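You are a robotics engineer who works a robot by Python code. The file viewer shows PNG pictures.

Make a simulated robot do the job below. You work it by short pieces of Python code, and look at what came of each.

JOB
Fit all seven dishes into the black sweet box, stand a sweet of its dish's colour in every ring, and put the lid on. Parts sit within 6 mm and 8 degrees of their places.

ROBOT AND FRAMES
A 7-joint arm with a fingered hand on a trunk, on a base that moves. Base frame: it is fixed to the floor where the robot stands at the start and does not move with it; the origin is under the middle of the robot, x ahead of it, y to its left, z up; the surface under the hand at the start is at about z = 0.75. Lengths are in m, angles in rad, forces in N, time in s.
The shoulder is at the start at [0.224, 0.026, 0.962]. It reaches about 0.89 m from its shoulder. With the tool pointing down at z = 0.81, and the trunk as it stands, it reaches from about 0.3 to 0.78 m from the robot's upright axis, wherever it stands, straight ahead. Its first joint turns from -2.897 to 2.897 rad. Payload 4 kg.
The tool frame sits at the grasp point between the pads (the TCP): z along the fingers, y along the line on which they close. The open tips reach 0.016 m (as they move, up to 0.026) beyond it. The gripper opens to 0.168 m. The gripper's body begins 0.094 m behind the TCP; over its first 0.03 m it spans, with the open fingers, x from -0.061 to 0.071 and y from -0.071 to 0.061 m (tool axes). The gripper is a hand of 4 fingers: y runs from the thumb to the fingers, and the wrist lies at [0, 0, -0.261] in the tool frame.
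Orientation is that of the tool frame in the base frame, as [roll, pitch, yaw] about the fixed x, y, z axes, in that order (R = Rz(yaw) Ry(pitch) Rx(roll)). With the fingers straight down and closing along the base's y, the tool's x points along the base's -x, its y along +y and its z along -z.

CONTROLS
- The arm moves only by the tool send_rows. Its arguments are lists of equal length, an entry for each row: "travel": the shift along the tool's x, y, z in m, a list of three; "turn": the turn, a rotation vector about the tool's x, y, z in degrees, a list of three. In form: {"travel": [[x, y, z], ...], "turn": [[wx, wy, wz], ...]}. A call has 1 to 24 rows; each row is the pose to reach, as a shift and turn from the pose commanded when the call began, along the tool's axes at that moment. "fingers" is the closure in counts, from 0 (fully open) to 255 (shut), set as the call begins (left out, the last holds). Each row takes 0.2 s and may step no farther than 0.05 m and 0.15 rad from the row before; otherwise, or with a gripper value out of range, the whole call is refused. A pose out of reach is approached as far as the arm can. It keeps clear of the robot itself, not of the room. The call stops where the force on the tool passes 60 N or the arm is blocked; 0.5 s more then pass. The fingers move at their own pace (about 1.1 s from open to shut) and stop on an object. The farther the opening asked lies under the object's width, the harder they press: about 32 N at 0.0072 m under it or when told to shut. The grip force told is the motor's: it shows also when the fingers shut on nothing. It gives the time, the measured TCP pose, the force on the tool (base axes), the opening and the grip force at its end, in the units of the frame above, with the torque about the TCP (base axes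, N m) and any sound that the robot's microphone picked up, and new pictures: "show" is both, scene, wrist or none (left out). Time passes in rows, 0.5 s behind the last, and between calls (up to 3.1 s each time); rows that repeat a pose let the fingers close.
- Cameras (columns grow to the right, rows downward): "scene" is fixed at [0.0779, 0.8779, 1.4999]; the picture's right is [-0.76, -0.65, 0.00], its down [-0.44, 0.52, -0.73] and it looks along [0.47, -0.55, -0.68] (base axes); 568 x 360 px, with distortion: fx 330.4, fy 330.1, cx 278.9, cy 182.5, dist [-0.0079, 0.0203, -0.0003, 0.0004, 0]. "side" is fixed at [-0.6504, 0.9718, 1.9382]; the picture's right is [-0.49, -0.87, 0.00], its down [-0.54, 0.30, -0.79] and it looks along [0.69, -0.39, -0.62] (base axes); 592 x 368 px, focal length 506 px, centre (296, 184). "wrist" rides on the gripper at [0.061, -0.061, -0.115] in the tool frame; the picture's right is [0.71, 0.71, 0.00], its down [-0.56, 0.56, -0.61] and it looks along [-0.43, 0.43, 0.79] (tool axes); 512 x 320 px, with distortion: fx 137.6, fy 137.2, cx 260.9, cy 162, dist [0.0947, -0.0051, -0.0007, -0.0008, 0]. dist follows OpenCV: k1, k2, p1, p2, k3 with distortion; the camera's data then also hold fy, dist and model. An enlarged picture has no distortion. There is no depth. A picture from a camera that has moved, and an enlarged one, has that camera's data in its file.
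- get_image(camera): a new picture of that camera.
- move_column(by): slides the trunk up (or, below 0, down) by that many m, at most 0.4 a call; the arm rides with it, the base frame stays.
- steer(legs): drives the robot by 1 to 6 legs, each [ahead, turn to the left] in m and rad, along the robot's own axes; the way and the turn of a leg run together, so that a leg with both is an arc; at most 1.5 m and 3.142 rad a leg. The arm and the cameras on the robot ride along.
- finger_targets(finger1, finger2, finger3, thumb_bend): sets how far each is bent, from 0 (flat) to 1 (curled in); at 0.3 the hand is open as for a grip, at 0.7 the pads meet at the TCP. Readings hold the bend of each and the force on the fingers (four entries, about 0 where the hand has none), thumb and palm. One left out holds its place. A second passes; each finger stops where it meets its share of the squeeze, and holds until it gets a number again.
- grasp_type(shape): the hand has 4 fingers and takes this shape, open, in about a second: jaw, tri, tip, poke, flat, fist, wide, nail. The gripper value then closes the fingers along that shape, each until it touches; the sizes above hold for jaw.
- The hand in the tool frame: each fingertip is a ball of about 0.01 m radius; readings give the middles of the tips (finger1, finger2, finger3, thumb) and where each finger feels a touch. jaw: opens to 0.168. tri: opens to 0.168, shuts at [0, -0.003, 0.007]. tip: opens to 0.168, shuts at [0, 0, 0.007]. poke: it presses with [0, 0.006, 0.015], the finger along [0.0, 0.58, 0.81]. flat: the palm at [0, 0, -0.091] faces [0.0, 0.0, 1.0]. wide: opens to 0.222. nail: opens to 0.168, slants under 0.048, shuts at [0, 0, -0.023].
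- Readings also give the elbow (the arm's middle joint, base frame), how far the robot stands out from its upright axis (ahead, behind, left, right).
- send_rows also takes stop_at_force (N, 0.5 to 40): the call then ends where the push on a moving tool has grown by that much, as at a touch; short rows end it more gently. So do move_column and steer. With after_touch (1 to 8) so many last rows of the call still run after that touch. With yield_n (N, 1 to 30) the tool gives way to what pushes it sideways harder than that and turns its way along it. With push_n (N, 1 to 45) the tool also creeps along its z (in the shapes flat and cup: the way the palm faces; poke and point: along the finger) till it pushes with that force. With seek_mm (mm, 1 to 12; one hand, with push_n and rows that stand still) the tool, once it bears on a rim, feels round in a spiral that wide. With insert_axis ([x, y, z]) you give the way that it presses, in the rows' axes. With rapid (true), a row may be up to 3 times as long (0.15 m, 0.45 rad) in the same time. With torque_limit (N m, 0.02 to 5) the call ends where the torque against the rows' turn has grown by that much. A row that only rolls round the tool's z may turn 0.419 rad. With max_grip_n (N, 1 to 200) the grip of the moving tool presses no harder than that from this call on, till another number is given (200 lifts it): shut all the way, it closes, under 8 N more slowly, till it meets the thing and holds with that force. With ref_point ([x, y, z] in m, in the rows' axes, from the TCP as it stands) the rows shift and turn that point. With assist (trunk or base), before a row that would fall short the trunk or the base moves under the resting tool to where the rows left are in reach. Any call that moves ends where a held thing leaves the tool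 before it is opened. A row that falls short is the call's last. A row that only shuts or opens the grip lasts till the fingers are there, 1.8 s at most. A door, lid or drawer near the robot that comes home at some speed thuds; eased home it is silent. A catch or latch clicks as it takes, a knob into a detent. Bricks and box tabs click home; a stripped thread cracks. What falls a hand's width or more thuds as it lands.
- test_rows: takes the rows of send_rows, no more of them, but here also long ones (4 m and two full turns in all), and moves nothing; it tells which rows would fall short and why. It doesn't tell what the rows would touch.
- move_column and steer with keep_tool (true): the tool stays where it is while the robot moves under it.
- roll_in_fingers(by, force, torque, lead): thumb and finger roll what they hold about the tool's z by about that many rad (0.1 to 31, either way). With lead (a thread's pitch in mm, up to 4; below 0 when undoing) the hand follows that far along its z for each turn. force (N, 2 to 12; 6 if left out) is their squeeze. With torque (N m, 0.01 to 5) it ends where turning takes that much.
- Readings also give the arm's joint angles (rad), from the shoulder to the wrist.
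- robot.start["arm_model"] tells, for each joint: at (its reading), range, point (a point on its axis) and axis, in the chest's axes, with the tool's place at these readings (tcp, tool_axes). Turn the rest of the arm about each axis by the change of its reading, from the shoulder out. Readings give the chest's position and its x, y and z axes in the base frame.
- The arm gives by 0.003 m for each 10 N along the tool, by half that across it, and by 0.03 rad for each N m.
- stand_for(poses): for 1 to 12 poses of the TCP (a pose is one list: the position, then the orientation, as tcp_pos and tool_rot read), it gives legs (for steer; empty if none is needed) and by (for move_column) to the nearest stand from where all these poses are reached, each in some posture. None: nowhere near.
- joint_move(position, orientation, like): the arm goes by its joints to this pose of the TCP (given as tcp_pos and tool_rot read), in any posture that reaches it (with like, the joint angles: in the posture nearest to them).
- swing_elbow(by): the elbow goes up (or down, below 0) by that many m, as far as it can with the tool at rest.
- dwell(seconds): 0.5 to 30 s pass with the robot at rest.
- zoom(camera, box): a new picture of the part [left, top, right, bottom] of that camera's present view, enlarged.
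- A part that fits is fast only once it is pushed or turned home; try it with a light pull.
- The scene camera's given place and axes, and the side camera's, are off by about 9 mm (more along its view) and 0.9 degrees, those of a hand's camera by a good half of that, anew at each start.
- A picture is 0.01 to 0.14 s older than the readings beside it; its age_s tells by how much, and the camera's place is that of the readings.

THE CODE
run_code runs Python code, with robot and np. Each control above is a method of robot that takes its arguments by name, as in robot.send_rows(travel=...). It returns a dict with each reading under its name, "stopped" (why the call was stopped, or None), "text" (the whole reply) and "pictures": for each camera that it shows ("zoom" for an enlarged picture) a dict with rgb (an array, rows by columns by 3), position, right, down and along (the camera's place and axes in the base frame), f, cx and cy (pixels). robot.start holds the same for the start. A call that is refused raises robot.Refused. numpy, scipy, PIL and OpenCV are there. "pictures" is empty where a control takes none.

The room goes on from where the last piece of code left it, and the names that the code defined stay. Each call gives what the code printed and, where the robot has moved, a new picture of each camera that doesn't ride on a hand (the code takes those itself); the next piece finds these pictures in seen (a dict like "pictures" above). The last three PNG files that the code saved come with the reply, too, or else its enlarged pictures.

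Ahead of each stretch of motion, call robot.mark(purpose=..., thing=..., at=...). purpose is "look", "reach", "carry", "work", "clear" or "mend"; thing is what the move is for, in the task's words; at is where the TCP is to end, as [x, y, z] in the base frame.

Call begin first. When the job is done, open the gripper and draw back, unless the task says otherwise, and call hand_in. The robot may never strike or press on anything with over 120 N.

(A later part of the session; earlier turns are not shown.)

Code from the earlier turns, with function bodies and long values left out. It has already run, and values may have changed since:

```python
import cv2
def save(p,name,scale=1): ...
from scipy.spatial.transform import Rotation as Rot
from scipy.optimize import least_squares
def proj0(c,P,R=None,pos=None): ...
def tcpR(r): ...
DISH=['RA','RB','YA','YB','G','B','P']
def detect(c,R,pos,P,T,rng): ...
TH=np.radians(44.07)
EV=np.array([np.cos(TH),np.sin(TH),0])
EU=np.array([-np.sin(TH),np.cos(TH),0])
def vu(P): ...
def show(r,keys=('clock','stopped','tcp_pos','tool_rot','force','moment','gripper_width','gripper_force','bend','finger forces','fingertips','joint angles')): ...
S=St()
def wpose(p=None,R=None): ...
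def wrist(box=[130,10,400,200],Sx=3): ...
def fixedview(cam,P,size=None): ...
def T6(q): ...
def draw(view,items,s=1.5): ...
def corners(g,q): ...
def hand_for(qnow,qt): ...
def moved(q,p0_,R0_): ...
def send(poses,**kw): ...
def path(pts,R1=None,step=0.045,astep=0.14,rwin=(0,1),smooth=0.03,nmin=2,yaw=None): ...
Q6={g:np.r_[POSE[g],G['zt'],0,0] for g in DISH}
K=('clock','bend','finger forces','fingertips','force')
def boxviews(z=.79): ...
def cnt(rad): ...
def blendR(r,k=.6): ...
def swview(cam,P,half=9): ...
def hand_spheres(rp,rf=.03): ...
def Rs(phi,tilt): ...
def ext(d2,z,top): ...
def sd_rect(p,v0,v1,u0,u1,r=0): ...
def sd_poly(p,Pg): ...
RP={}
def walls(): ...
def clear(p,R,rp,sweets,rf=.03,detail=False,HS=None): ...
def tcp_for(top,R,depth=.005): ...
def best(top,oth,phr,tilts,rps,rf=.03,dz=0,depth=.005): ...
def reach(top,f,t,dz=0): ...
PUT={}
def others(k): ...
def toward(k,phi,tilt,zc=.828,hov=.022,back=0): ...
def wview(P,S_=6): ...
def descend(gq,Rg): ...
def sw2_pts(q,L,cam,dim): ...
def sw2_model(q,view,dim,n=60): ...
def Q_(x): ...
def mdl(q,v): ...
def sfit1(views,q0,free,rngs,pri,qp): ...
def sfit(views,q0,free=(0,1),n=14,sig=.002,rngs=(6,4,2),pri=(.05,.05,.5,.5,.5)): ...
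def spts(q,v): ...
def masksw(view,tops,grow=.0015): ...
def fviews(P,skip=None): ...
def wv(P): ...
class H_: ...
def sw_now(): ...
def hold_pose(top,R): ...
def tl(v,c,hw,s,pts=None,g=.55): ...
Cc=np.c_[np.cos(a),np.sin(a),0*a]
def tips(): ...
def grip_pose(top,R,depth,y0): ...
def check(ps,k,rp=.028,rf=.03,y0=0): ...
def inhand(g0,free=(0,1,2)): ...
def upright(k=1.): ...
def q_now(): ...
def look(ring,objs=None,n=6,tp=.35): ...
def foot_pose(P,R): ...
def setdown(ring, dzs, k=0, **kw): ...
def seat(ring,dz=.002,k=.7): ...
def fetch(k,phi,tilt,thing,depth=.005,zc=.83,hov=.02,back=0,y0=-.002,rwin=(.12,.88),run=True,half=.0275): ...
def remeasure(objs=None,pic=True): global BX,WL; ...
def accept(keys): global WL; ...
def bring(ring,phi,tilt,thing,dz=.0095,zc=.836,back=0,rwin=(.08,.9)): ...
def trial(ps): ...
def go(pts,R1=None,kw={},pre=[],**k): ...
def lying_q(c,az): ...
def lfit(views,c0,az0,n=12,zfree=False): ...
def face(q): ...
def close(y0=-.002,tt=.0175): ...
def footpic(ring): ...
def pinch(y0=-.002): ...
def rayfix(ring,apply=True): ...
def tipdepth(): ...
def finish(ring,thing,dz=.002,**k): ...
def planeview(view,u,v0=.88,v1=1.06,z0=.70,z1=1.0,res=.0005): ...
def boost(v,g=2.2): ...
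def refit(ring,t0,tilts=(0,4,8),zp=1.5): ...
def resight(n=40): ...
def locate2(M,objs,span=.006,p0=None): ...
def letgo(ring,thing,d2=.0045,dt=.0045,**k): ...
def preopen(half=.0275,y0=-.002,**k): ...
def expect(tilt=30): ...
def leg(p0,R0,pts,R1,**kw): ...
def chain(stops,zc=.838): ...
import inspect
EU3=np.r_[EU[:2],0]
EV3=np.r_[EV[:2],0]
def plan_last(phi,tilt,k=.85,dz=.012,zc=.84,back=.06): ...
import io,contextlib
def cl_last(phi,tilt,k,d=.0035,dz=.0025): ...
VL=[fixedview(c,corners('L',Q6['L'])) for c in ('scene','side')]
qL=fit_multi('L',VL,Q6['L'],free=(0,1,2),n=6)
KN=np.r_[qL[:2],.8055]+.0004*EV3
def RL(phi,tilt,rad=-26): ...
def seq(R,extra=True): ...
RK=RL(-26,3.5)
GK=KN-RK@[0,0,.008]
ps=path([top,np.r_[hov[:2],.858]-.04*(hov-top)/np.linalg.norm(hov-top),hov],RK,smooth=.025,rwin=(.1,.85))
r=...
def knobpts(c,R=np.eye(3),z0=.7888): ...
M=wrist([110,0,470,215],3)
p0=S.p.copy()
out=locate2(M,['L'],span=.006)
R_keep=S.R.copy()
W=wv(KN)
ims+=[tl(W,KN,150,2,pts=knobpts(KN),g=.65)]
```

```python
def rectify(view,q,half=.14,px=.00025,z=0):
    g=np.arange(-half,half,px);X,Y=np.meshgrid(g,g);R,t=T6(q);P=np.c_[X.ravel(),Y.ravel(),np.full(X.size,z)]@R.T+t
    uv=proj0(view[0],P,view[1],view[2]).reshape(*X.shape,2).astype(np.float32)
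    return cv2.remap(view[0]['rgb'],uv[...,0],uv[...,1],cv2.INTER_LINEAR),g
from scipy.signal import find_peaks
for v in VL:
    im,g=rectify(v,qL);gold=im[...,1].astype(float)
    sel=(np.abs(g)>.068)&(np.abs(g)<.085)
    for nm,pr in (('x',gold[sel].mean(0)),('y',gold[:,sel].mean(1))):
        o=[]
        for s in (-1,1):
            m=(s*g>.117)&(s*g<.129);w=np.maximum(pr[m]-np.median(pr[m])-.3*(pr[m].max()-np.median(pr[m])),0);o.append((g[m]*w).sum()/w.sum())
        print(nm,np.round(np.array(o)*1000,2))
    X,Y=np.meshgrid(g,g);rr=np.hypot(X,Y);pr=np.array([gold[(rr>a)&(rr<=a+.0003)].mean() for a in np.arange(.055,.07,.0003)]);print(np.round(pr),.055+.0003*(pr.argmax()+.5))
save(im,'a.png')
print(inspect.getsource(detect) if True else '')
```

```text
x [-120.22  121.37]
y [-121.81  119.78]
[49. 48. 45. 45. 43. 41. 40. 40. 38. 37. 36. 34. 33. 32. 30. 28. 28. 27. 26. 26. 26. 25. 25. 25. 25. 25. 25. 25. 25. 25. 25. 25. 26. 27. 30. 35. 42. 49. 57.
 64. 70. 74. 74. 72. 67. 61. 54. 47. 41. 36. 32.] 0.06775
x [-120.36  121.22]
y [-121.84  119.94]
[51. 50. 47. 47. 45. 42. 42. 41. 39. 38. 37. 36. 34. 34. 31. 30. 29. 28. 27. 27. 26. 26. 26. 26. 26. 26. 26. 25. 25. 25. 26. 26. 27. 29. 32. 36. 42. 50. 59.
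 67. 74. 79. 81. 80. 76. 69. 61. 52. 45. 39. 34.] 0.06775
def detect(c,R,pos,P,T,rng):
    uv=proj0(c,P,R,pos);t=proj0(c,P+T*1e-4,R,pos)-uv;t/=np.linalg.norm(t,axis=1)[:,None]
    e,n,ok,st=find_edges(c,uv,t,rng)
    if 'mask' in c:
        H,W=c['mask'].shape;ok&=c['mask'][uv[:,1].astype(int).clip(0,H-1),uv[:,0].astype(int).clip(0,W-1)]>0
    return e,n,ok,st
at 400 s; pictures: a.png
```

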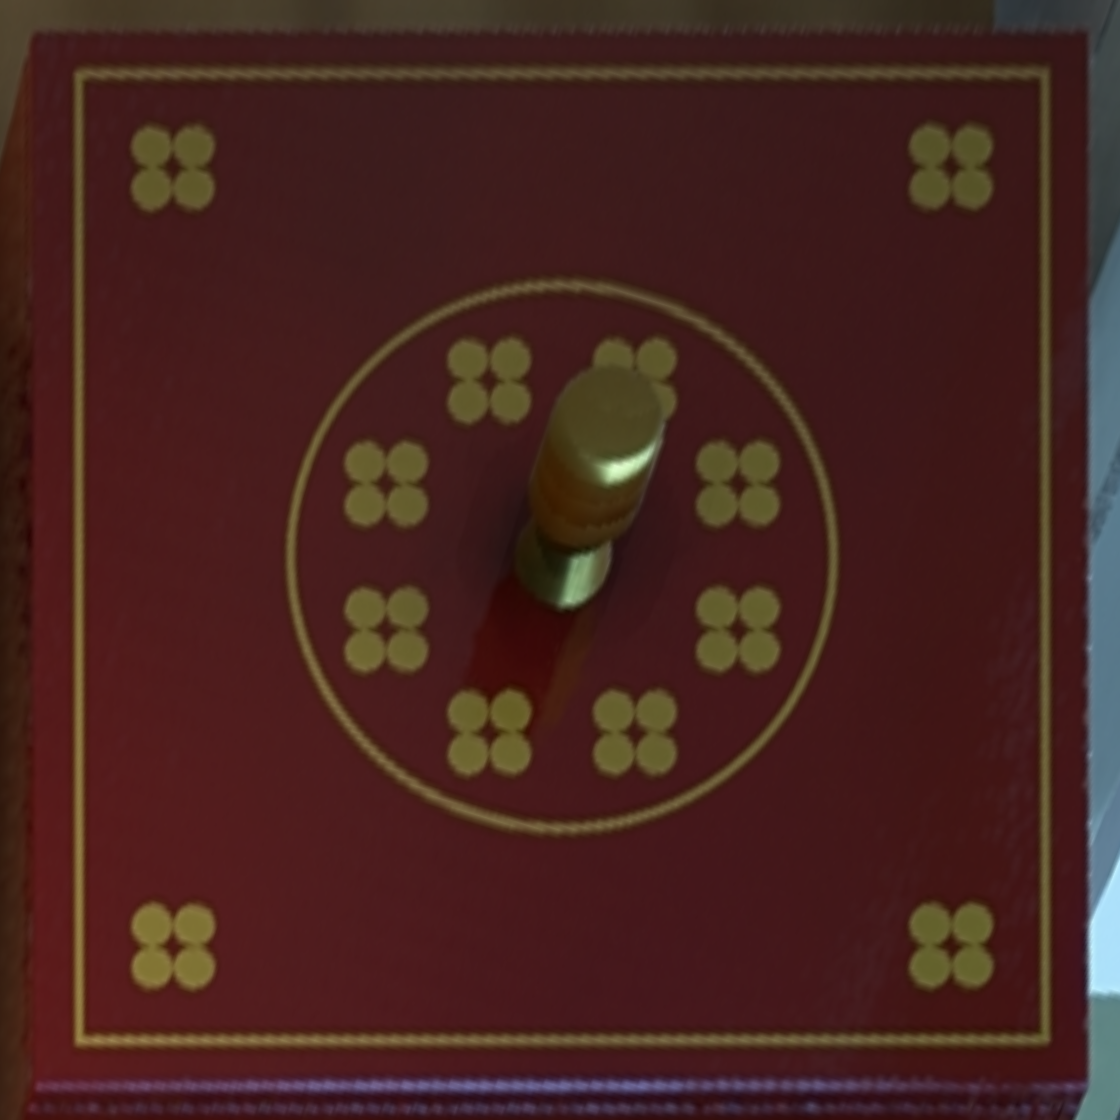

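```python
FL=np.array([[.0475*np.cos(a),.0475*np.sin(a)] for a in np.radians(22.5+45*np.arange(8))]+[[sx*.0972,sy*.0972] for sx in(-1,1) for sy in(-1,1)])
PXF=.0002
gt=np.arange(-.013,.01301,PXF);X_,Y_=np.meshgrid(gt,gt)
TP=sum(np.clip((.0053-np.hypot(X_-a*.0052,Y_-b*.0052))/.0006+.5,0,1) for a in(-1,1) for b in(-1,1)).clip(0,1).astype(np.float32)
def flowers(view,q,rng=.006,thr=.8):
    R,t=T6(q);g=np.arange(-.013-rng,.01301+rng,PXF);X,Y=np.meshgrid(g,g);out=[];c=view[0];H,W=c['rgb'].shape[:2]
    for i,f in enumerate(FL):
        P=np.c_[X.ravel()+f[0],Y.ravel()+f[1],np.zeros(X.size)]@R.T+t
        if (((P-view[2])@view[1])[:,2]<.03).any(): continue
        uv=proj0(c,P,view[1],view[2]).reshape(*X.shape,2).astype(np.float32)
        im=cv2.remap(c['rgb'],uv[...,0],uv[...,1],cv2.INTER_LINEAR).astype(np.float32)
        gd=(im[...,1]-im[...,2]*.6)/(im.sum(2)+20)
        m=cv2.matchTemplate(gd,TP,cv2.TM_CCOEFF_NORMED);y,x=np.unravel_index(m.argmax(),m.shape)
        if m[y,x]<thr or min(x,y)<1 or x>=m.shape[1]-1 or y>=m.shape[0]-1: continue
        dx=.5*(m[y,x-1]-m[y,x+1])/(m[y,x-1]-2*m[y,x]+m[y,x+1]);dy=.5*(m[y-1,x]-m[y+1,x])/(m[y-1,x]-2*m[y,x]+m[y+1,x])
        o=np.array([g[0]+.013+(x+dx)*PXF,g[0]+.013+(y+dy)*PXF])
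        Pw=np.r_[f+o,0]@R.T+t;out.append((i,proj0(c,Pw[None],view[1],view[2])[0],m[y,x],o))
    return out
qG=qL.copy();qG[3]=.7895
for v in VL:
    print([(i,round(float(s),2),(o*1000).round(2).tolist()) for i,uv,s,o in flowers(v,qG)])
W=(M,*wpose())
print([(i,round(float(s),2),(o*1000).round(2).tolist()) for i,uv,s,o in flowers(W,qG,thr=.6)])
```

```text
[(0, 0.92, [0.47, 0.02]), (1, 0.9, [0.45, 0.06]), (2, 0.92, [0.55, 0.02]), (3, 0.92, [0.4, 0.1]), (4, 0.93, [0.39, -0.02]), (7, 0.93, [0.45, -0.1]), (8, 0.92, [0.42, 0.2]), (9, 0.93, [0.5, 0.04]), (10, 0.92, [0.39, -0.04]), (11, 0.92, [0.52, -0.22])]
[(0, 0.89, [0.21, 0.07]), (1, 0.9, [0.1, 0.15]), (2, 0.88, [0.24, -0.09]), (3, 0.9, [-0.05, 0.18]), (4, 0.9, [-0.05, -0.01]), (5, 0.89, [0.02, -0.1]), (7, 0.89, [0.2, -0.1]), (8, 0.89, [0.07, -0.04]), (9, 0.9, [0.06, 0.23]), (10, 0.89, [0.17, -0.28]), (11, 0.88, [0.07, 0.13])]
[(0, 0.98, [1.88, -3.73]), (1, 0.94, [1.99, -3.48]), (3, 0.96, [1.4, -3.44]), (4, 0.96, [1.24, -3.7]), (5, 0.96, [1.31, -4.05]), (7, 0.98, [1.81, -4.07]), (10, 0.98, [2.04, -5.02])]
at 400 s; pictures: none, as the robot has not moved
```

```python
def lidfit(views,q0,free=range(6),rng=.006,thr=.75,it=2,verbose=True,w=None):
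    q=np.array(q0,float);free=list(free);sc=np.array([1,1,10,1,10,10.])[free]*.001
    for k in range(it):
        D=[flowers(v,q,rng if k==0 else .003,thr) for v in views];qb=q.copy()
        def Q(x): z=qb.copy();z[free]+=x*sc;return z
        def f(x):
            R,t=T6(Q(x));o=[]
            for j,(v,d) in enumerate(zip(views,D)):
                if d: o.append(((proj0(v[0],np.c_[FL[[e[0] for e in d]],np.zeros(len(d))]@R.T+t,v[1],v[2])-np.array([e[1] for e in d]))*(w[j] if w else 1)).ravel())
            return np.concatenate(o+[x*.01])
        s=least_squares(f,np.zeros(len(free)),loss='soft_l1',f_scale=.4);q=Q(s.x)
    if verbose: print('  lid vu',(vu(q[:2])*1000).round(1),'yaw %.2f z %.1f tilt'%(np.degrees(q[2]-TH),q[3]*1000),np.degrees(vu(q[4:6])).round(2),'n',[len(d) for d in D],'rms px %.2f'%np.sqrt(np.mean(s.fun**2)))
    return q
qG=lidfit(VL,qG,free=(0,1,2));qfree=lidfit(VL,qG)
qW=lidfit([W],qG);qW3=lidfit([W],qG,free=(0,1,3))
print((vu(qW[[0,1,3]]-qG[[0,1,3]])*1000).round(1),(vu(qW3[[0,1,3]]-qG[[0,1,3]])*1000).round(1))
```

```text
lid vu [ 785.2 -526.1] yaw -0.01 z 789.5 tilt [0. 0.] n [11, 11] rms px 0.20
  lid vu [ 785.4 -527.2] yaw 0.00 z 788.8 tilt [-0.05 -0.03] n [11, 11] rms px 0.13
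  lid vu [ 787.  -529.6] yaw -0.14 z 790.7 tilt [-0.18 -0.08] n [7] rms px 0.07
  lid vu [ 787.  -529.6] yaw -0.01 z 790.9 tilt [0. 0.] n [7] rms px 0.33
[ 1.8 -3.5  1.2] [ 1.8 -3.5  1.4]
at 400 s; pictures: none, as the robot has not moved
```

```python
def sync_lid(qw,qtrue):
    Ra,ta=T6(qw);Rb,tb=T6(qtrue);D=Rb@Ra.T;S.p=tb+D@(S.p-ta);S.R=D@S.R
sync_lid(qW,qG);KN=np.r_[qG[:2],.8055]-.0003*EU3
GK=KN-RK@[0,0,.0078]
r=descend(GK,RK);show(r,K+('stopped','tcp_pos'))
M=wrist([110,0,470,215],3);W=(M,*wpose());qW=lidfit([W],qG)
print((vu(qW[[0,1,3]]-qG[[0,1,3]])*1000).round(1))
sync_lid(qW,qG);print('off',(vu(S.p-GK)*1000).round(1))
W2=wv(KN);V=fviews(KN+[0,0,.01])
tp=np.array(S.r['fingertips'])@S.R.T+S.p;print((vu(tp.T).T if False else np.array([vu(t-KN) for t in tp])*1000).round(1))
save(np.hstack([tl(W2,KN,150,1.6,pts=knobpts(KN),g=.65)]+[tl(v,KN,80,3,g=.65) for v in V]),'a.png')
```

```text
clock=401.5; bend=[0.58, 0.58, 0.58, 0.58]; finger forces=[0.0, 0.0, 0.0, 0.0, 0.0, 0.0]; fingertips=[[0.0356, -0.0005, 0.0066], [0.0003, 0.0343, 0.0067], [-0.0352, -0.0004, 0.0068], [0.0007, -0.0358, 0.0071]]; force=[0.4, 0.1, 0.6]; stopped=None; tcp_pos=[0.9291, 0.1659, 0.8133]
   >> joints allow a turn about the tool's z of: [1.396, -4.538]
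  lid vu [ 785.1 -526.2] yaw -0.23 z 789.7 tilt [0.52 0.26] n [3] rms px 0.00
[-0.1 -0.   0.2]
off [ 0.   0.3 -0.2]
[[ 32.2 -14.8   3.5]
 [-14.7 -30.8   1.1]
 [-31.5  15.8  -1.6]
 [ 16.2  32.1   0.3]]
at 401 s; pictures: scene, side, a.png
```

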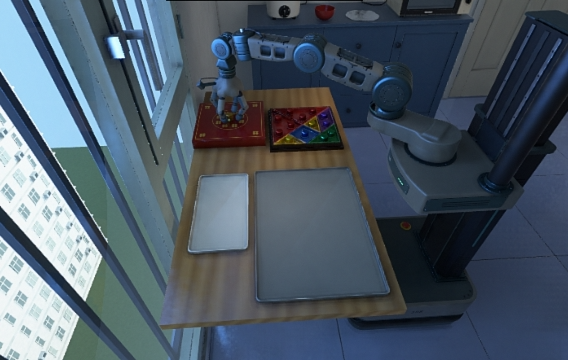

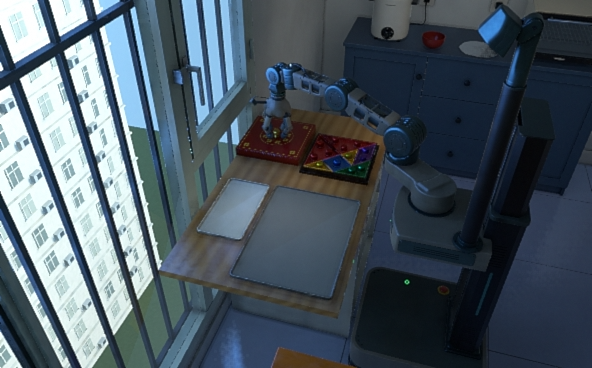

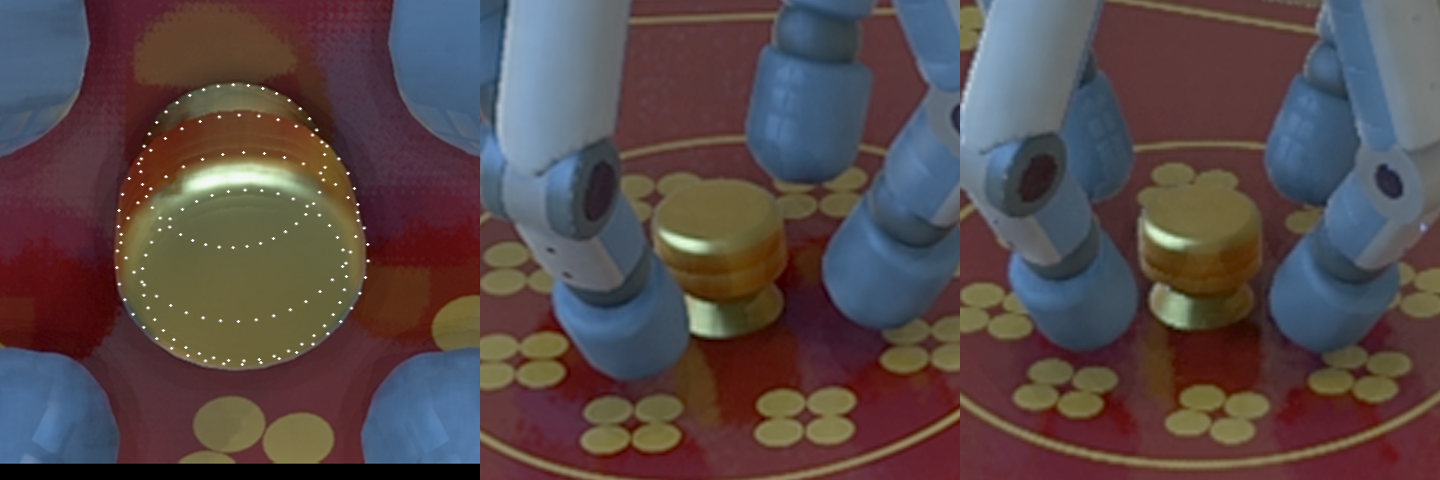

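```python
S.p=GK.copy();S.R=RK.copy();print(np.degrees(vu(Rot.from_matrix(tcpR(S.r)@S.R.T).as_rotvec())).round(2));blendR(S.r,.6)
W=(M,*wpose());qW=lidfit([W],qG,free=(0,1,3));sync_lid(qW,qG)
r=send([(S.p.copy(),S.R.copy())],fingers=255,max_grip_n=24);show(r,K+('gripper_force','gripper_width','tcp_pos'))
def lidviews(q):
    P=corners('L',q);return [fixedview(c,P) for c in ('scene','side')]
VL=lidviews(qG);q1=lidfit(VL,qG);q1=lidfit(VL,qG,free=(0,1,2))
W2=wv(KN);V=fviews(KN+[0,0,.01])
tp=np.array(S.r['fingertips'])@S.R.T+S.p;print((np.array([vu(t-KN) for t in tp])*1000).round(1))
save(np.hstack([tl(W2,KN,150,1.6,pts=knobpts(KN),g=.65)]+[tl(v,KN,80,3,g=.65) for v in V]),'a.png')
```

```text
[-0.54 -0.24  0.18]
  lid vu [ 785.  -526.4] yaw -0.01 z 789.3 tilt [0. 0.] n [3] rms px 0.19
clock=403.4; bend=[0.66, 0.65, 0.66, 0.65]; finger forces=[19.8, 20.8, 19.9, 0.0, 24.9, 0.1]; fingertips=[[0.0184, -0.0002, 0.0061], [0.0003, 0.0202, 0.0062], [-0.0193, -0.0003, 0.0066], [-0.0002, -0.0185, 0.0061]]; force=[-0.6, 0.6, -0.2]; gripper_force=24.0; gripper_width=0.022; tcp_pos=[0.9292, 0.1651, 0.8126]
   >> mean force: [-0.25, 0.34, 0.14]
   >> touch: [[0.0129, 0.0002, 0.0055], [-0.0005, 0.014, 0.0058], [-0.0128, 0.0004, 0.0076], [-0.0001, -0.0123, 0.0069]]
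   >> joints allow a turn about the tool's z of: [1.396, -4.538]
  lid vu [ 784.9 -528.1] yaw 0.02 z 788.8 tilt [-0.04 -0.03] n [10, 9] rms px 0.16
  lid vu [ 784.7 -527.1] yaw 0.00 z 789.5 tilt [0. 0.] n [10, 9] rms px 0.21
[[ 16.8  -7.6   3.1]
 [ -8.4 -18.    1.9]
 [-17.    8.9   0.2]
 [  8.1  17.    1.8]]
at 403 s; pictures: scene, side, a.png
```

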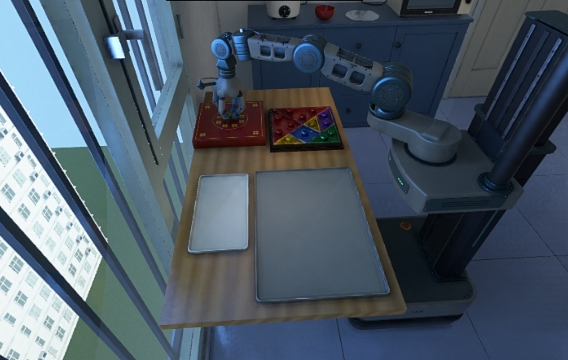

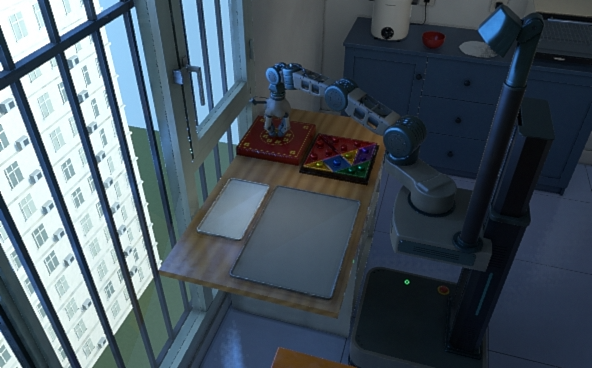

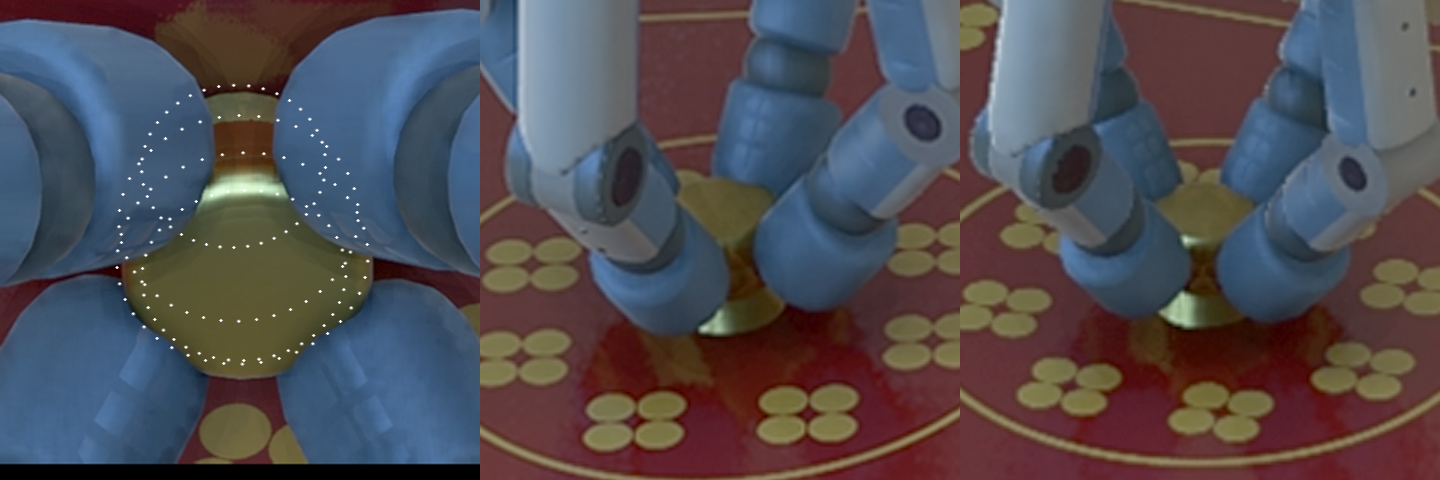

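```python
qH=q1.copy();p0_,R0_=S.p.copy(),S.R.copy()
dXY=np.r_[Q6['X'][:2]-qH[:2],0]
robot.mark(purpose='carry',thing='lid',at=(S.p+dXY+[0,0,.009]).tolist())
ps=[(S.p+[0,0,z]+a*dXY,S.R.copy()) for z,a in ((.004,0),(.014,0),(.028,.005),(.041,.02),(.05,.04))]
print(trial(ps)[:30])
r=send(ps);show(r,K+('stopped','moment','tcp_pos'))
qe=moved(qH,p0_,R0_);print('expected',(vu(qe[:2])*1000).round(1),qe[3])
VL=lidviews(qe);q2=lidfit(VL,qe,rng=.012)
M=wrist([60,0,470,215],3);W=(M,*wpose());qW=lidfit([W],qe)
```

```text
every row is in reach
fingerti
clock=404.9; bend=[0.66, 0.65, 0.66, 0.65]; finger forces=[19.9, 20.8, 19.4, 0.0, 24.2, 0.0]; fingertips=[[0.0184, -0.0002, 0.0061], [0.0003, 0.0202, 0.0062], [-0.0193, -0.0003, 0.0066], [-0.0002, -0.0185, 0.0061]]; force=[-1.5, -1.0, -3.2]; stopped=None; moment=[0.01, -0.02, -0.01]; tcp_pos=[0.919, 0.1586, 0.8634]
   >> touch: [[0.0132, 0.0003, 0.0057], [-0.0003, 0.0143, 0.0062], [-0.0131, -0.001, 0.0066], [0.0, -0.0118, 0.0068]]
   >> joints allow a turn about the tool's z of: [2.094, -4.538]
expected [ 773.4 -525.5] 0.8395
  lid vu [ 773.2 -526.5] yaw 0.17 z 839.2 tilt [-0.36 -0.31] n [10, 9] rms px 0.19
  lid vu [ 773.5 -525.4] yaw -0.04 z 840.5 tilt [ 0.13 -0.18] n [5] rms px 0.09
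at 405 s; pictures: scene, side, 3409_zoom.png, 3410_zoom.png, 3411_zoom.png
```

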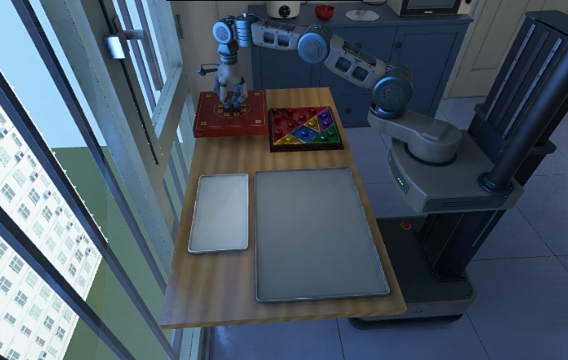

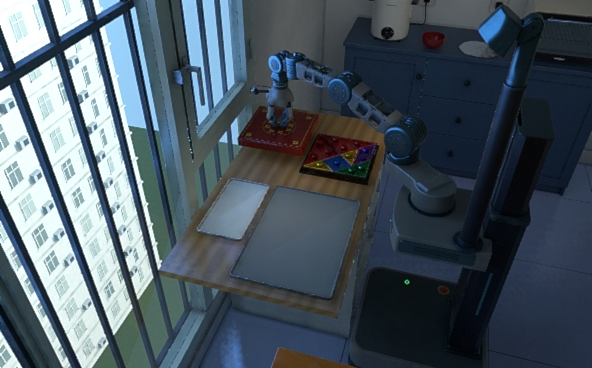

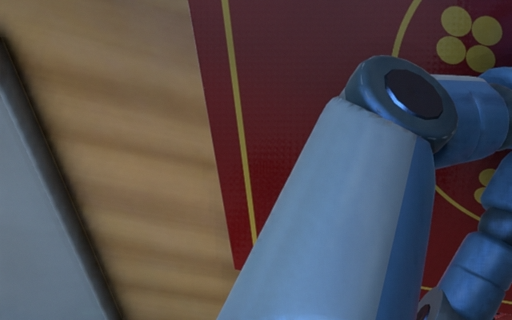

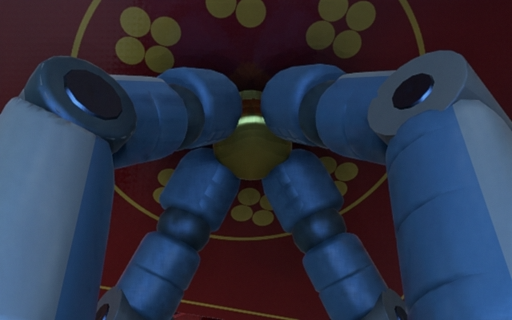

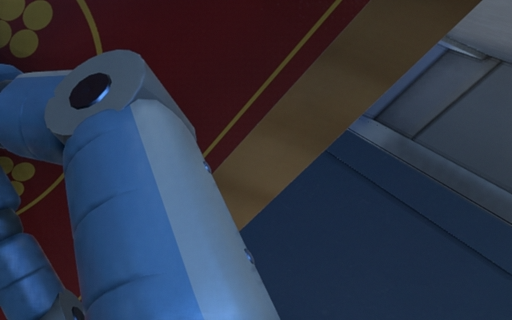

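```python
BIAS=np.zeros(6);BIAS[:2]=(-.0002*EV+.00105*EU)[:2];BIAS[3]=.0007;BIAS[4:6]=(np.radians(.05)*EV+np.radians(.03)*EU)[:2]
qn=q2+BIAS
qT=np.r_[Q6['X'][:3],.8245,0,0]
pT,RT=hand_for(qn,qT);print((vu(pT)*1000).round(1),np.degrees(Rot.from_matrix(RT@S.R.T).as_rotvec()).round(2))
d=pT-S.p;d[2]=0
pts=[S.p+.15*d+[0,0,.007],np.r_[pT[:2],S.p[2]+.005],pT]
ps=path(pts,RT,step=.036,smooth=.012,rwin=(.1,.8));print([((vu(p-pT))*1000).round().tolist() for p,R in ps],trial(ps)[:30])
```

```text
[ 504.4 -485.1  848.1] [ 0.03  0.42 -0.48]
[[255.0, -37.0, 18.0], [229.0, -33.0, 22.0], [194.0, -28.0, 22.0], [159.0, -23.0, 22.0], [124.0, -18.0, 21.0], [88.0, -13.0, 21.0], [53.0, -8.0, 21.0], [19.0, -3.0, 21.0], [0.0, -0.0, 12.0], [0.0, -0.0, 0.0]] every row is in reach
fingerti
at 405 s; pictures: scene, side
```

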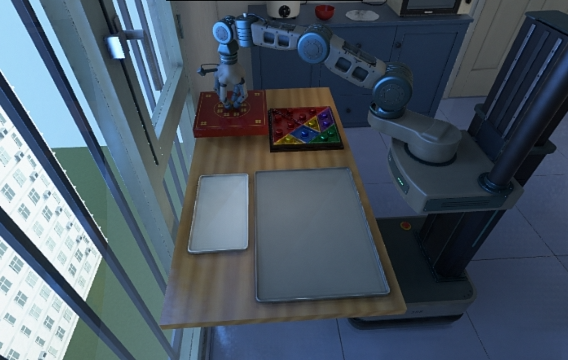

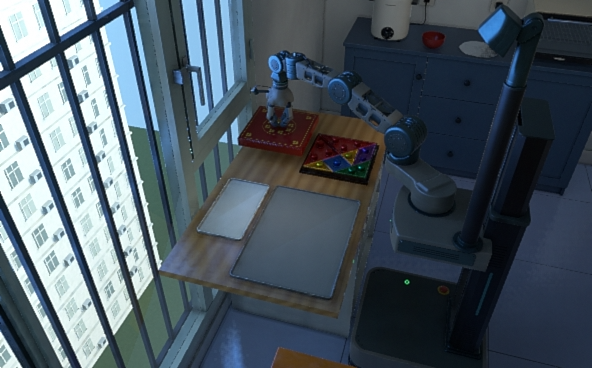

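```python
r=send(ps);show(r,K+('stopped','moment','tcp_pos'))
def lidlook(qe,pic=True):
    global VL
    VL=[fixedview(c,np.vstack([corners('L',qe),corners('X',np.r_[Q6['X'][:3],.755,0,0])])) for c in ('scene','side')]
    q=lidfit(VL,qe,rng=.008)+BIAS
    print('  lid - box: vu',(vu(q[:2]-Q6['X'][:2])*1000).round(1),'yaw %.2f'%np.degrees(q[2]-Q6['X'][2]),'top %.1f'%(q[3]*1000),'tilt',np.degrees(vu(q[4:6])).round(2))
    qq=q.copy();qq[3]-=.0007
    if pic:
        save(draw(VL[0],[('L',qq),('X',Q6['X'])],1.5),'a.png');save(draw(VL[1],[('L',qq),('X',Q6['X'])],1.5),'b.png')
    return q
qn=lidlook(qT)
```

```text
clock=407.4; bend=[0.66, 0.65, 0.66, 0.65]; finger forces=[20.2, 21.5, 19.1, 0.1, 24.9, 0.0]; fingertips=[[0.0184, -0.0002, 0.0061], [0.0003, 0.0202, 0.0062], [-0.0193, -0.0003, 0.0066], [-0.0002, -0.0185, 0.0061]]; force=[-0.5, -0.1, -3.0]; stopped=None; moment=[0.0, -0.02, 0.0]; tcp_pos=[0.6995, 0.0013, 0.8456]
   >> touch: [[0.0134, 0.0001, 0.0061], [0.0001, 0.0136, 0.006], [-0.0131, 0.0007, 0.0071], [-0.0003, -0.0126, 0.0059]]
   >> joints allow a turn about the tool's z of: [1.222, -4.712]
  lid vu [ 505.1 -487.6] yaw -0.70 z 822.3 tilt [ 0.3  -0.31] n [9, 10] rms px 0.19
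  lid - box: vu [ 1.3 -0.5] yaw -0.39 top 823.0 tilt [ 0.35 -0.28]
at 407 s; pictures: scene, side, a.png, b.png
```

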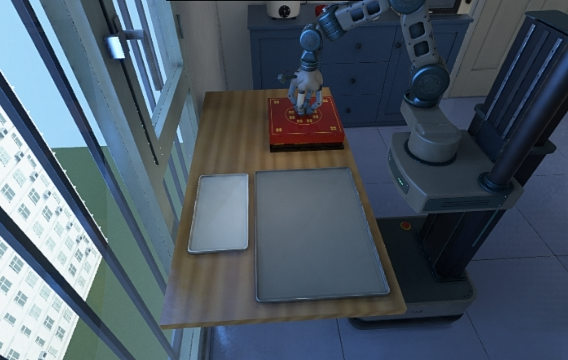

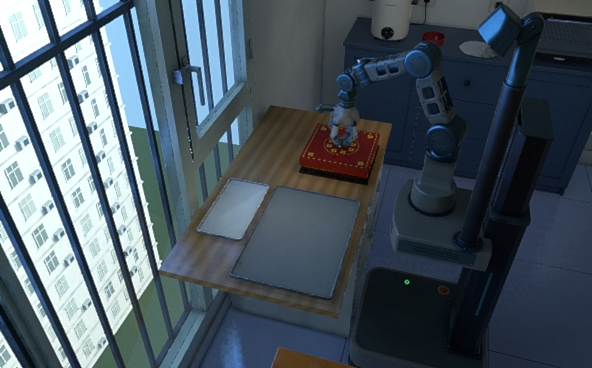

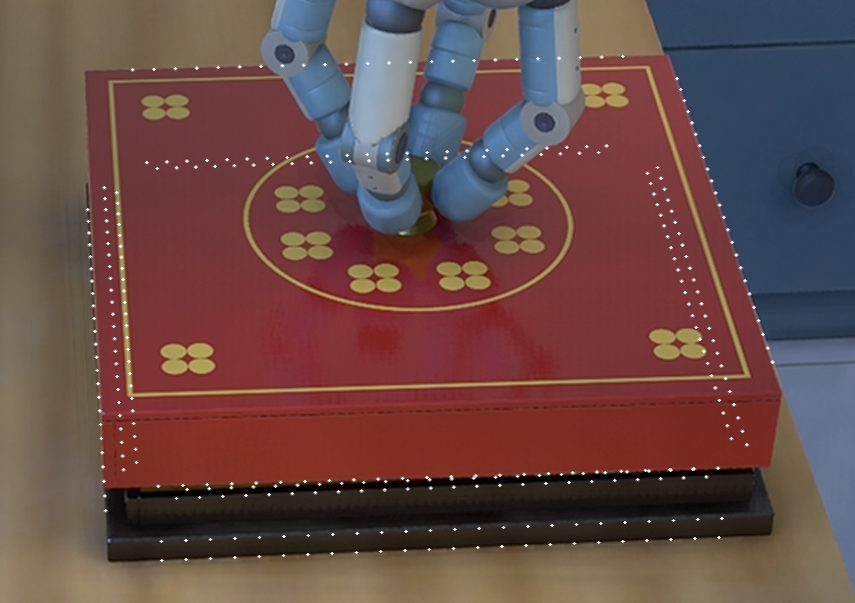

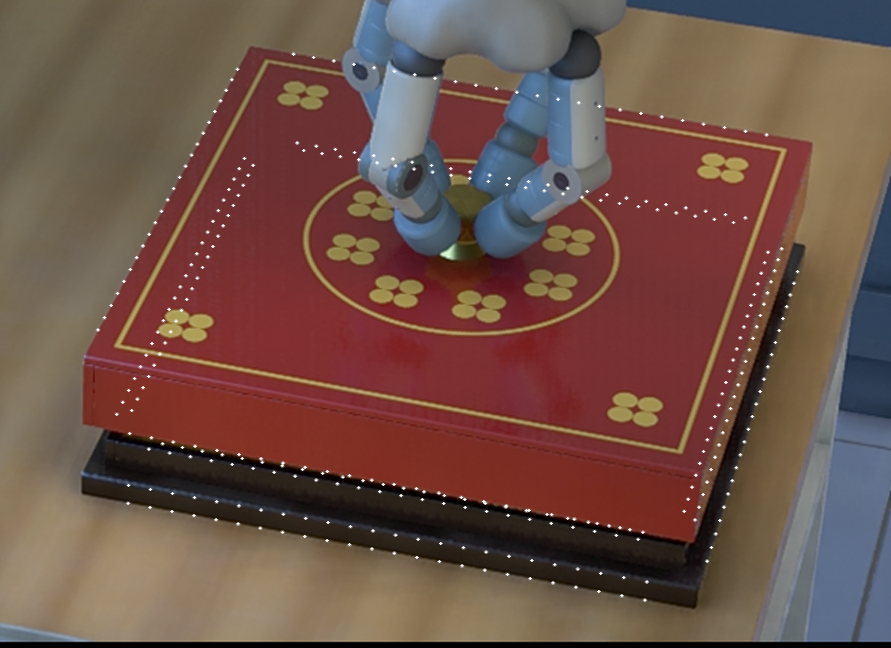

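```python
qT=np.r_[Q6['X'][:3],.8172,0,0];pT,RT=hand_for(qn,qT);p0_,R0_=S.p.copy(),S.R.copy()
h=S.p[2]-pT[2]
r=send([(pT+[0,0,h*a],RT) for a in (.65,.25,0)]);show(r,('clock','force','moment','tcp_pos','stopped'))
qn=lidlook(qT,pic=False)
c=corners('L',qn)
Rl,t_=T6(qn);cs=[t_+Rl@[sx*.132,.132,-.04] for sx in (1,-1)]
save(np.vstack([np.hstack([tl(swview(cam,p+[0,0,.005]),p,70,3.5,g=.5) for p in cs]) for cam in ('scene','side')]),'a.png')
```

```text
clock=408.5; force=[0.5, -0.8, -3.0]; moment=[-0.06, 0.0, -0.01]; tcp_pos=[0.6981, -0.0004, 0.8407]; stopped=None
   >> touch: [[0.0135, -0.0002, 0.0063], [0.0, 0.0149, 0.0057], [-0.0132, -0.0001, 0.0065], [-0.0005, -0.0119, 0.0056]]
   >> joints allow a turn about the tool's z of: [1.222, -4.712]
  lid vu [ 503.1 -486.3] yaw -0.19 z 818.1 tilt [0.11 0.15] n [9, 10] rms px 0.17
  lid - box: vu [-0.6  0.8] yaw 0.12 top 818.8 tilt [0.16 0.18]
at 408 s; pictures: scene, side, a.png
```

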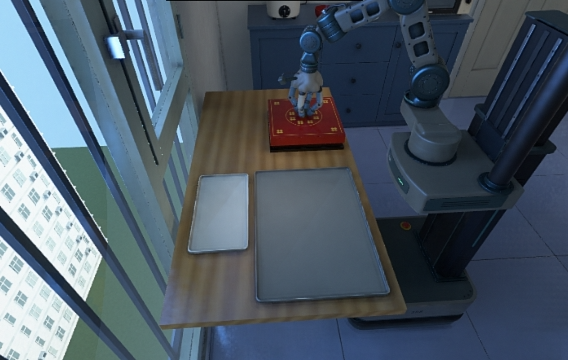

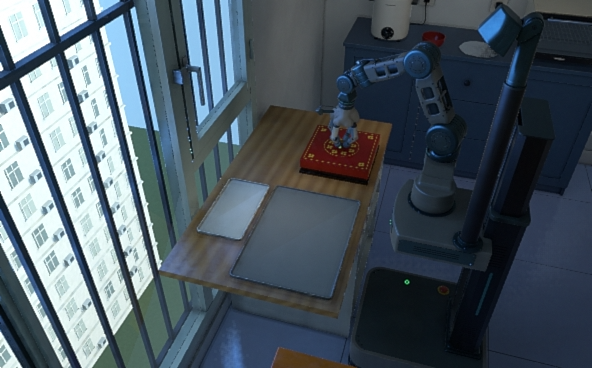

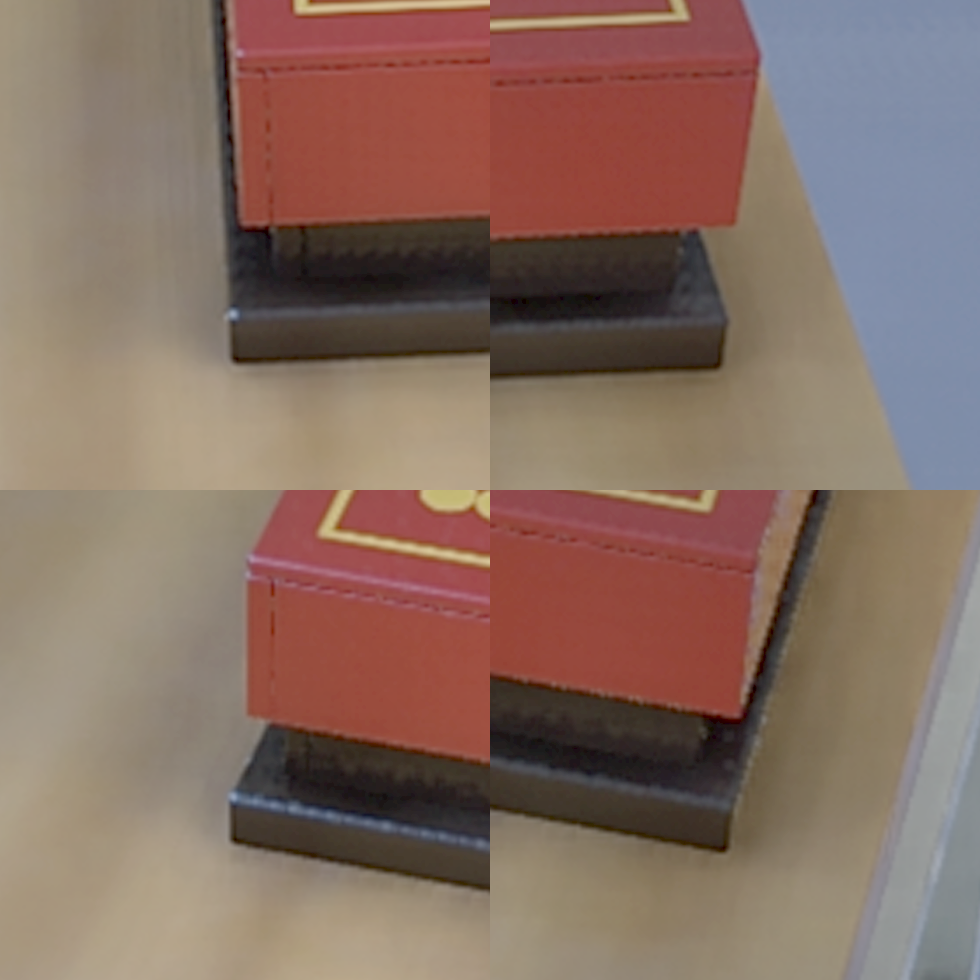

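```python
qT=qn.copy();qT[:3]+=.8*(Q6['X'][:3]-qn[:3]);qT[4:6]*=.3
pT,RT=hand_for(qn,qT);zr0=S.r['tcp_pos'][2];pz0=S.p[2];qprev=qT.copy()
robot.mark(purpose='carry',thing='lid',at=(pT-[0,0,.02]).tolist())
r=send([(pT-[0,0,d],RT) for d in (.001,.003,.006,.010,.014,.018,.021,.023)],stop_at_force=4);show(r,K+('moment','tcp_pos','stopped'))
dz=zr0-r['tcp_pos'][2];print('went down',dz)
if r['stopped']: S.p[2]=pz0-dz
qe=qprev.copy();qe[3]-=dz
qn=lidlook(qe,pic=False)
Rl,t_=T6(qn);cs=[t_+Rl@[sx*.132,.132,-.035] for sx in (1,-1)]
save(np.vstack([np.hstack([tl(swview(cam,p+[0,0,.005]),p,70,3.5,g=.5) for p in cs]) for cam in ('scene','side')]),'a.png')
```

```text
clock=410.5; bend=[0.66, 0.65, 0.66, 0.65]; finger forces=[20.8, 22.7, 19.8, 0.1, 26.1, 0.1]; fingertips=[[0.0184, -0.0002, 0.0061], [0.0003, 0.0202, 0.0062], [-0.0193, -0.0003, 0.0066], [-0.0002, -0.0185, 0.0061]]; force=[0.4, -0.3, -1.7]; moment=[-0.03, -0.07, 0.0]; tcp_pos=[0.6994, -0.0003, 0.8244]; stopped=stopped in row 8: the force on the tool changed by as much as was asked; the commanded pose now lies on the row's line, as far along as the tool got
   >> touch: [[0.013, 0.0001, 0.0056], [-0.0004, 0.0134, 0.0061], [-0.0129, -0.0002, 0.0075], [-0.0005, -0.0124, 0.0055]]
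   >> joints allow a turn about the tool's z of: [1.222, -4.712]
   >> stopped in row 8: the force on the tool changed by as much as was asked; the commanded pose now lies on the row's line, as far along as the tool got
went down 0.01629999999999998
  lid vu [ 503.8 -487.4] yaw -0.20 z 801.0 tilt [-0.04 -0.  ] n [9, 10] rms px 0.17
  lid - box: vu [ 0.1 -0.3] yaw 0.11 top 801.7 tilt [0.01 0.03]
at 411 s; pictures: scene, side, a.png
```

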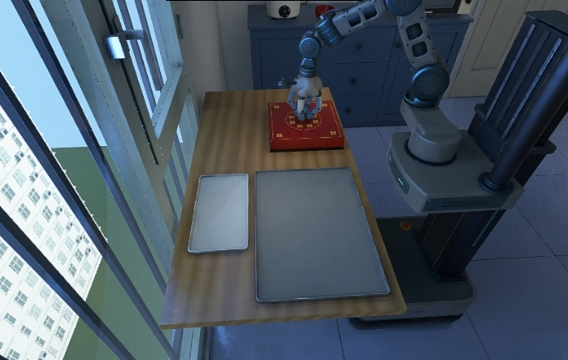

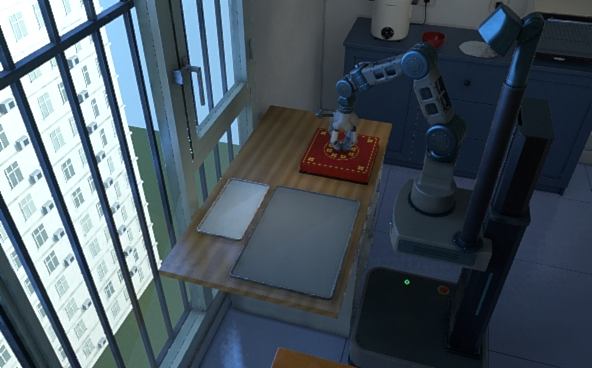

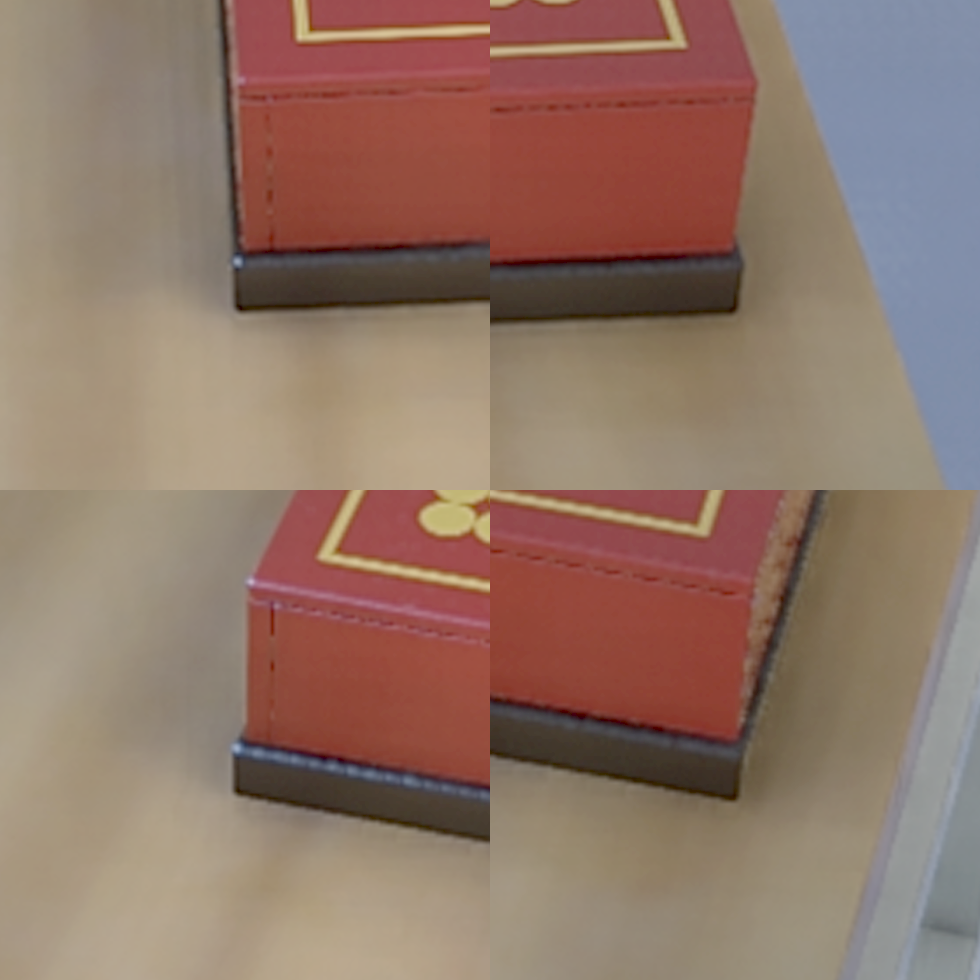

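```python
robot.mark(purpose='work',thing='lid',at=S.p.tolist())
zr0=S.r['tcp_pos'][2]
r=send([(S.p.copy(),S.R.copy())]*4,push_n=8);show(r,K+('moment','tcp_pos','stopped'));print(r['text'][:900])
S.p[2]-=zr0-r['tcp_pos'][2]
qn=lidlook(qn,pic=False)
```

```text
clock=411.8; bend=[0.66, 0.65, 0.66, 0.65]; finger forces=[21.3, 23.4, 21.3, 0.1, 27.0, 0.1]; fingertips=[[0.0184, -0.0002, 0.0061], [0.0003, 0.0202, 0.0062], [-0.0193, -0.0003, 0.0066], [-0.0002, -0.0185, 0.0061]]; force=[-1.5, -0.4, 5.2]; moment=[-0.05, 0.01, 0.03]; tcp_pos=[0.6994, -0.0002, 0.8242]; stopped=None
   >> mean force: [-1.35, -0.53, 3.77]
   >> touch: [[0.0128, 0.0004, 0.0063], [-0.0005, 0.0142, 0.0058], [-0.0133, 0.0, 0.0064], [0.0003, -0.012, 0.0058]]
   >> joints allow a turn about the tool's z of: [1.222, -4.712]
clock: 411.8
tcp_pos: [0.6994, -0.0002, 0.8242]
tool_rot: [3.133, -0.06, 0.312]
force: [-1.5, -0.4, 5.2]
mean force: [-1.35, -0.53, 3.77]
moment: [-0.05, 0.01, 0.03]
gripper_width: 0.0227
gripper_force: 23.7
shape: jaw
bend: [0.66, 0.65, 0.66, 0.65]
finger forces: [21.3, 23.4, 21.3, 0.1, 27.0, 0.1]
fingertips: [[0.0184, -0.0002, 0.0061], [0.0003, 0.0202, 0.0062], [-0.0193, -0.0003, 0.0066], [-0.0002, -0.0185, 0.0061]]
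touch: [[0.0128, 0.0004, 0.0063], [-0.0005, 0.0142, 0.0058], [-0.0133, 0.0, 0.0064], [0.0003, -0.012, 0.0058]]
joint angles: [1.614, -1.346, 0.384, 1.885, 0.03, 0.817, 1.737]
elbow: [0.4707, -0.1165, 1.2405]
joints allow a turn about the tool's z of: [1.222, -4.712]
trunk travel left (down, up): [-0.495, 0.095]
robot x, y, heading: [0.2026, -0.0953, 0.77]
stands out: [0.528, 0.258, 0.267, 0.344]
chest position: [0.2016, -0.0979, 1.0116]
chest axes: [[0.7185, 0.6955, 0.0003]
  lid vu [ 503.9 -487.4] yaw -0.20 z 801.0 tilt [-0.04  0.  ] n [9, 10] rms px 0.18
  lid - box: vu [ 0.1 -0.3] yaw 0.10 top 801.7 tilt [0.01 0.03]
at 412 s; pictures: scene, side, 3483_zoom.png, 3484_zoom.png, 3485_zoom.png
```

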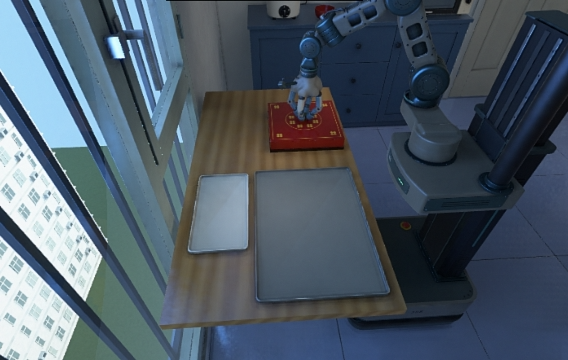

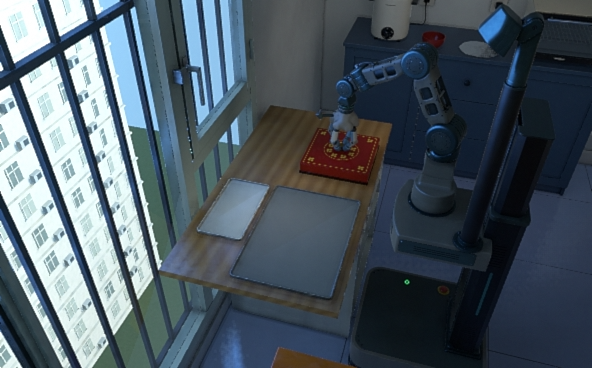

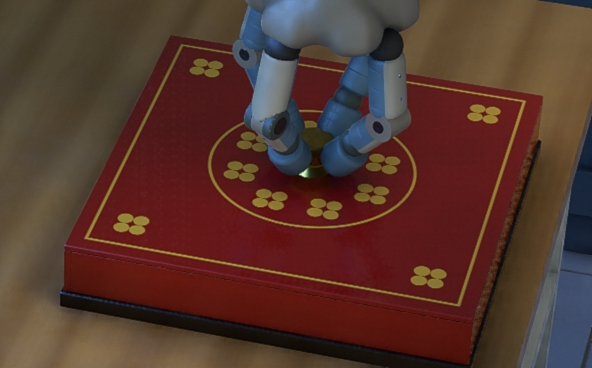

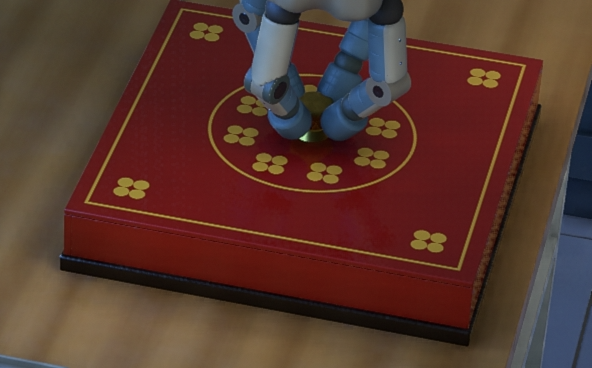

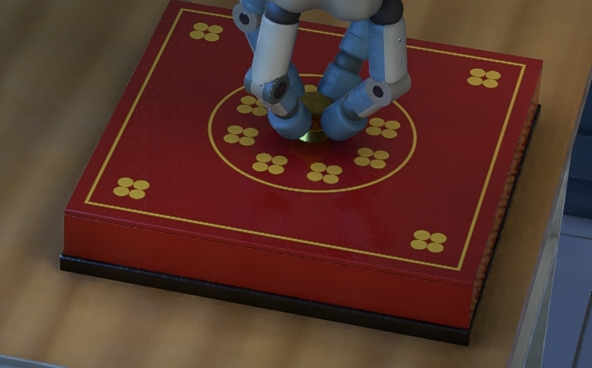

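```python
ps=[(S.p+[0,0,z]-b*EV3,S.R.copy()) for z,b in ((.001,0),(.0015,0),(.003,0),(.018,0),(.05,.002),(.088,.012),(.118,.028),(.132,.04))]
print(trial(ps)[:30])
robot.mark(purpose='clear',thing='lid',at=ps[-1][0].tolist())
r=send(ps,fingers=cnt(.06));show(r,K+('tcp_pos','stopped'))
qn=lidlook(qn,pic=False)
ims=[(255*(v[0]['rgb']/255.)**.65).astype(np.uint8) for v in VL];h=min(i.shape[0] for i in ims)
save(np.hstack([i[:h] for i in ims]),'a.png')
save(np.hstack([robot.start['pictures']['side']['rgb'],robot.get_image(camera='side')['pictures']['side']['rgb']]),'b.png')
```

```text
every row is in reach
fingerti
clock=413.9; bend=[0.46, 0.46, 0.46, 0.46]; finger forces=[0.1, 0.0, 0.0, 0.0, 0.1, 0.1]; fingertips=[[0.0595, -0.0001, 0.0072], [-0.0006, 0.0597, 0.006], [-0.0591, 0.0005, 0.0066], [-0.0003, -0.0594, 0.007]]; force=[-0.4, -1.5, 0.0]; tcp_pos=[0.6708, -0.0284, 0.9528]; stopped=None
   >> joints allow a turn about the tool's z of: [1.222, -4.538]
  lid vu [ 503.9 -487.7] yaw -0.19 z 800.9 tilt [-0.05 -0.02] n [11, 11] rms px 0.14
  lid - box: vu [ 0.1 -0.6] yaw 0.12 top 801.6 tilt [0.   0.01]
at 414 s; pictures: scene, side, a.png, b.png
```

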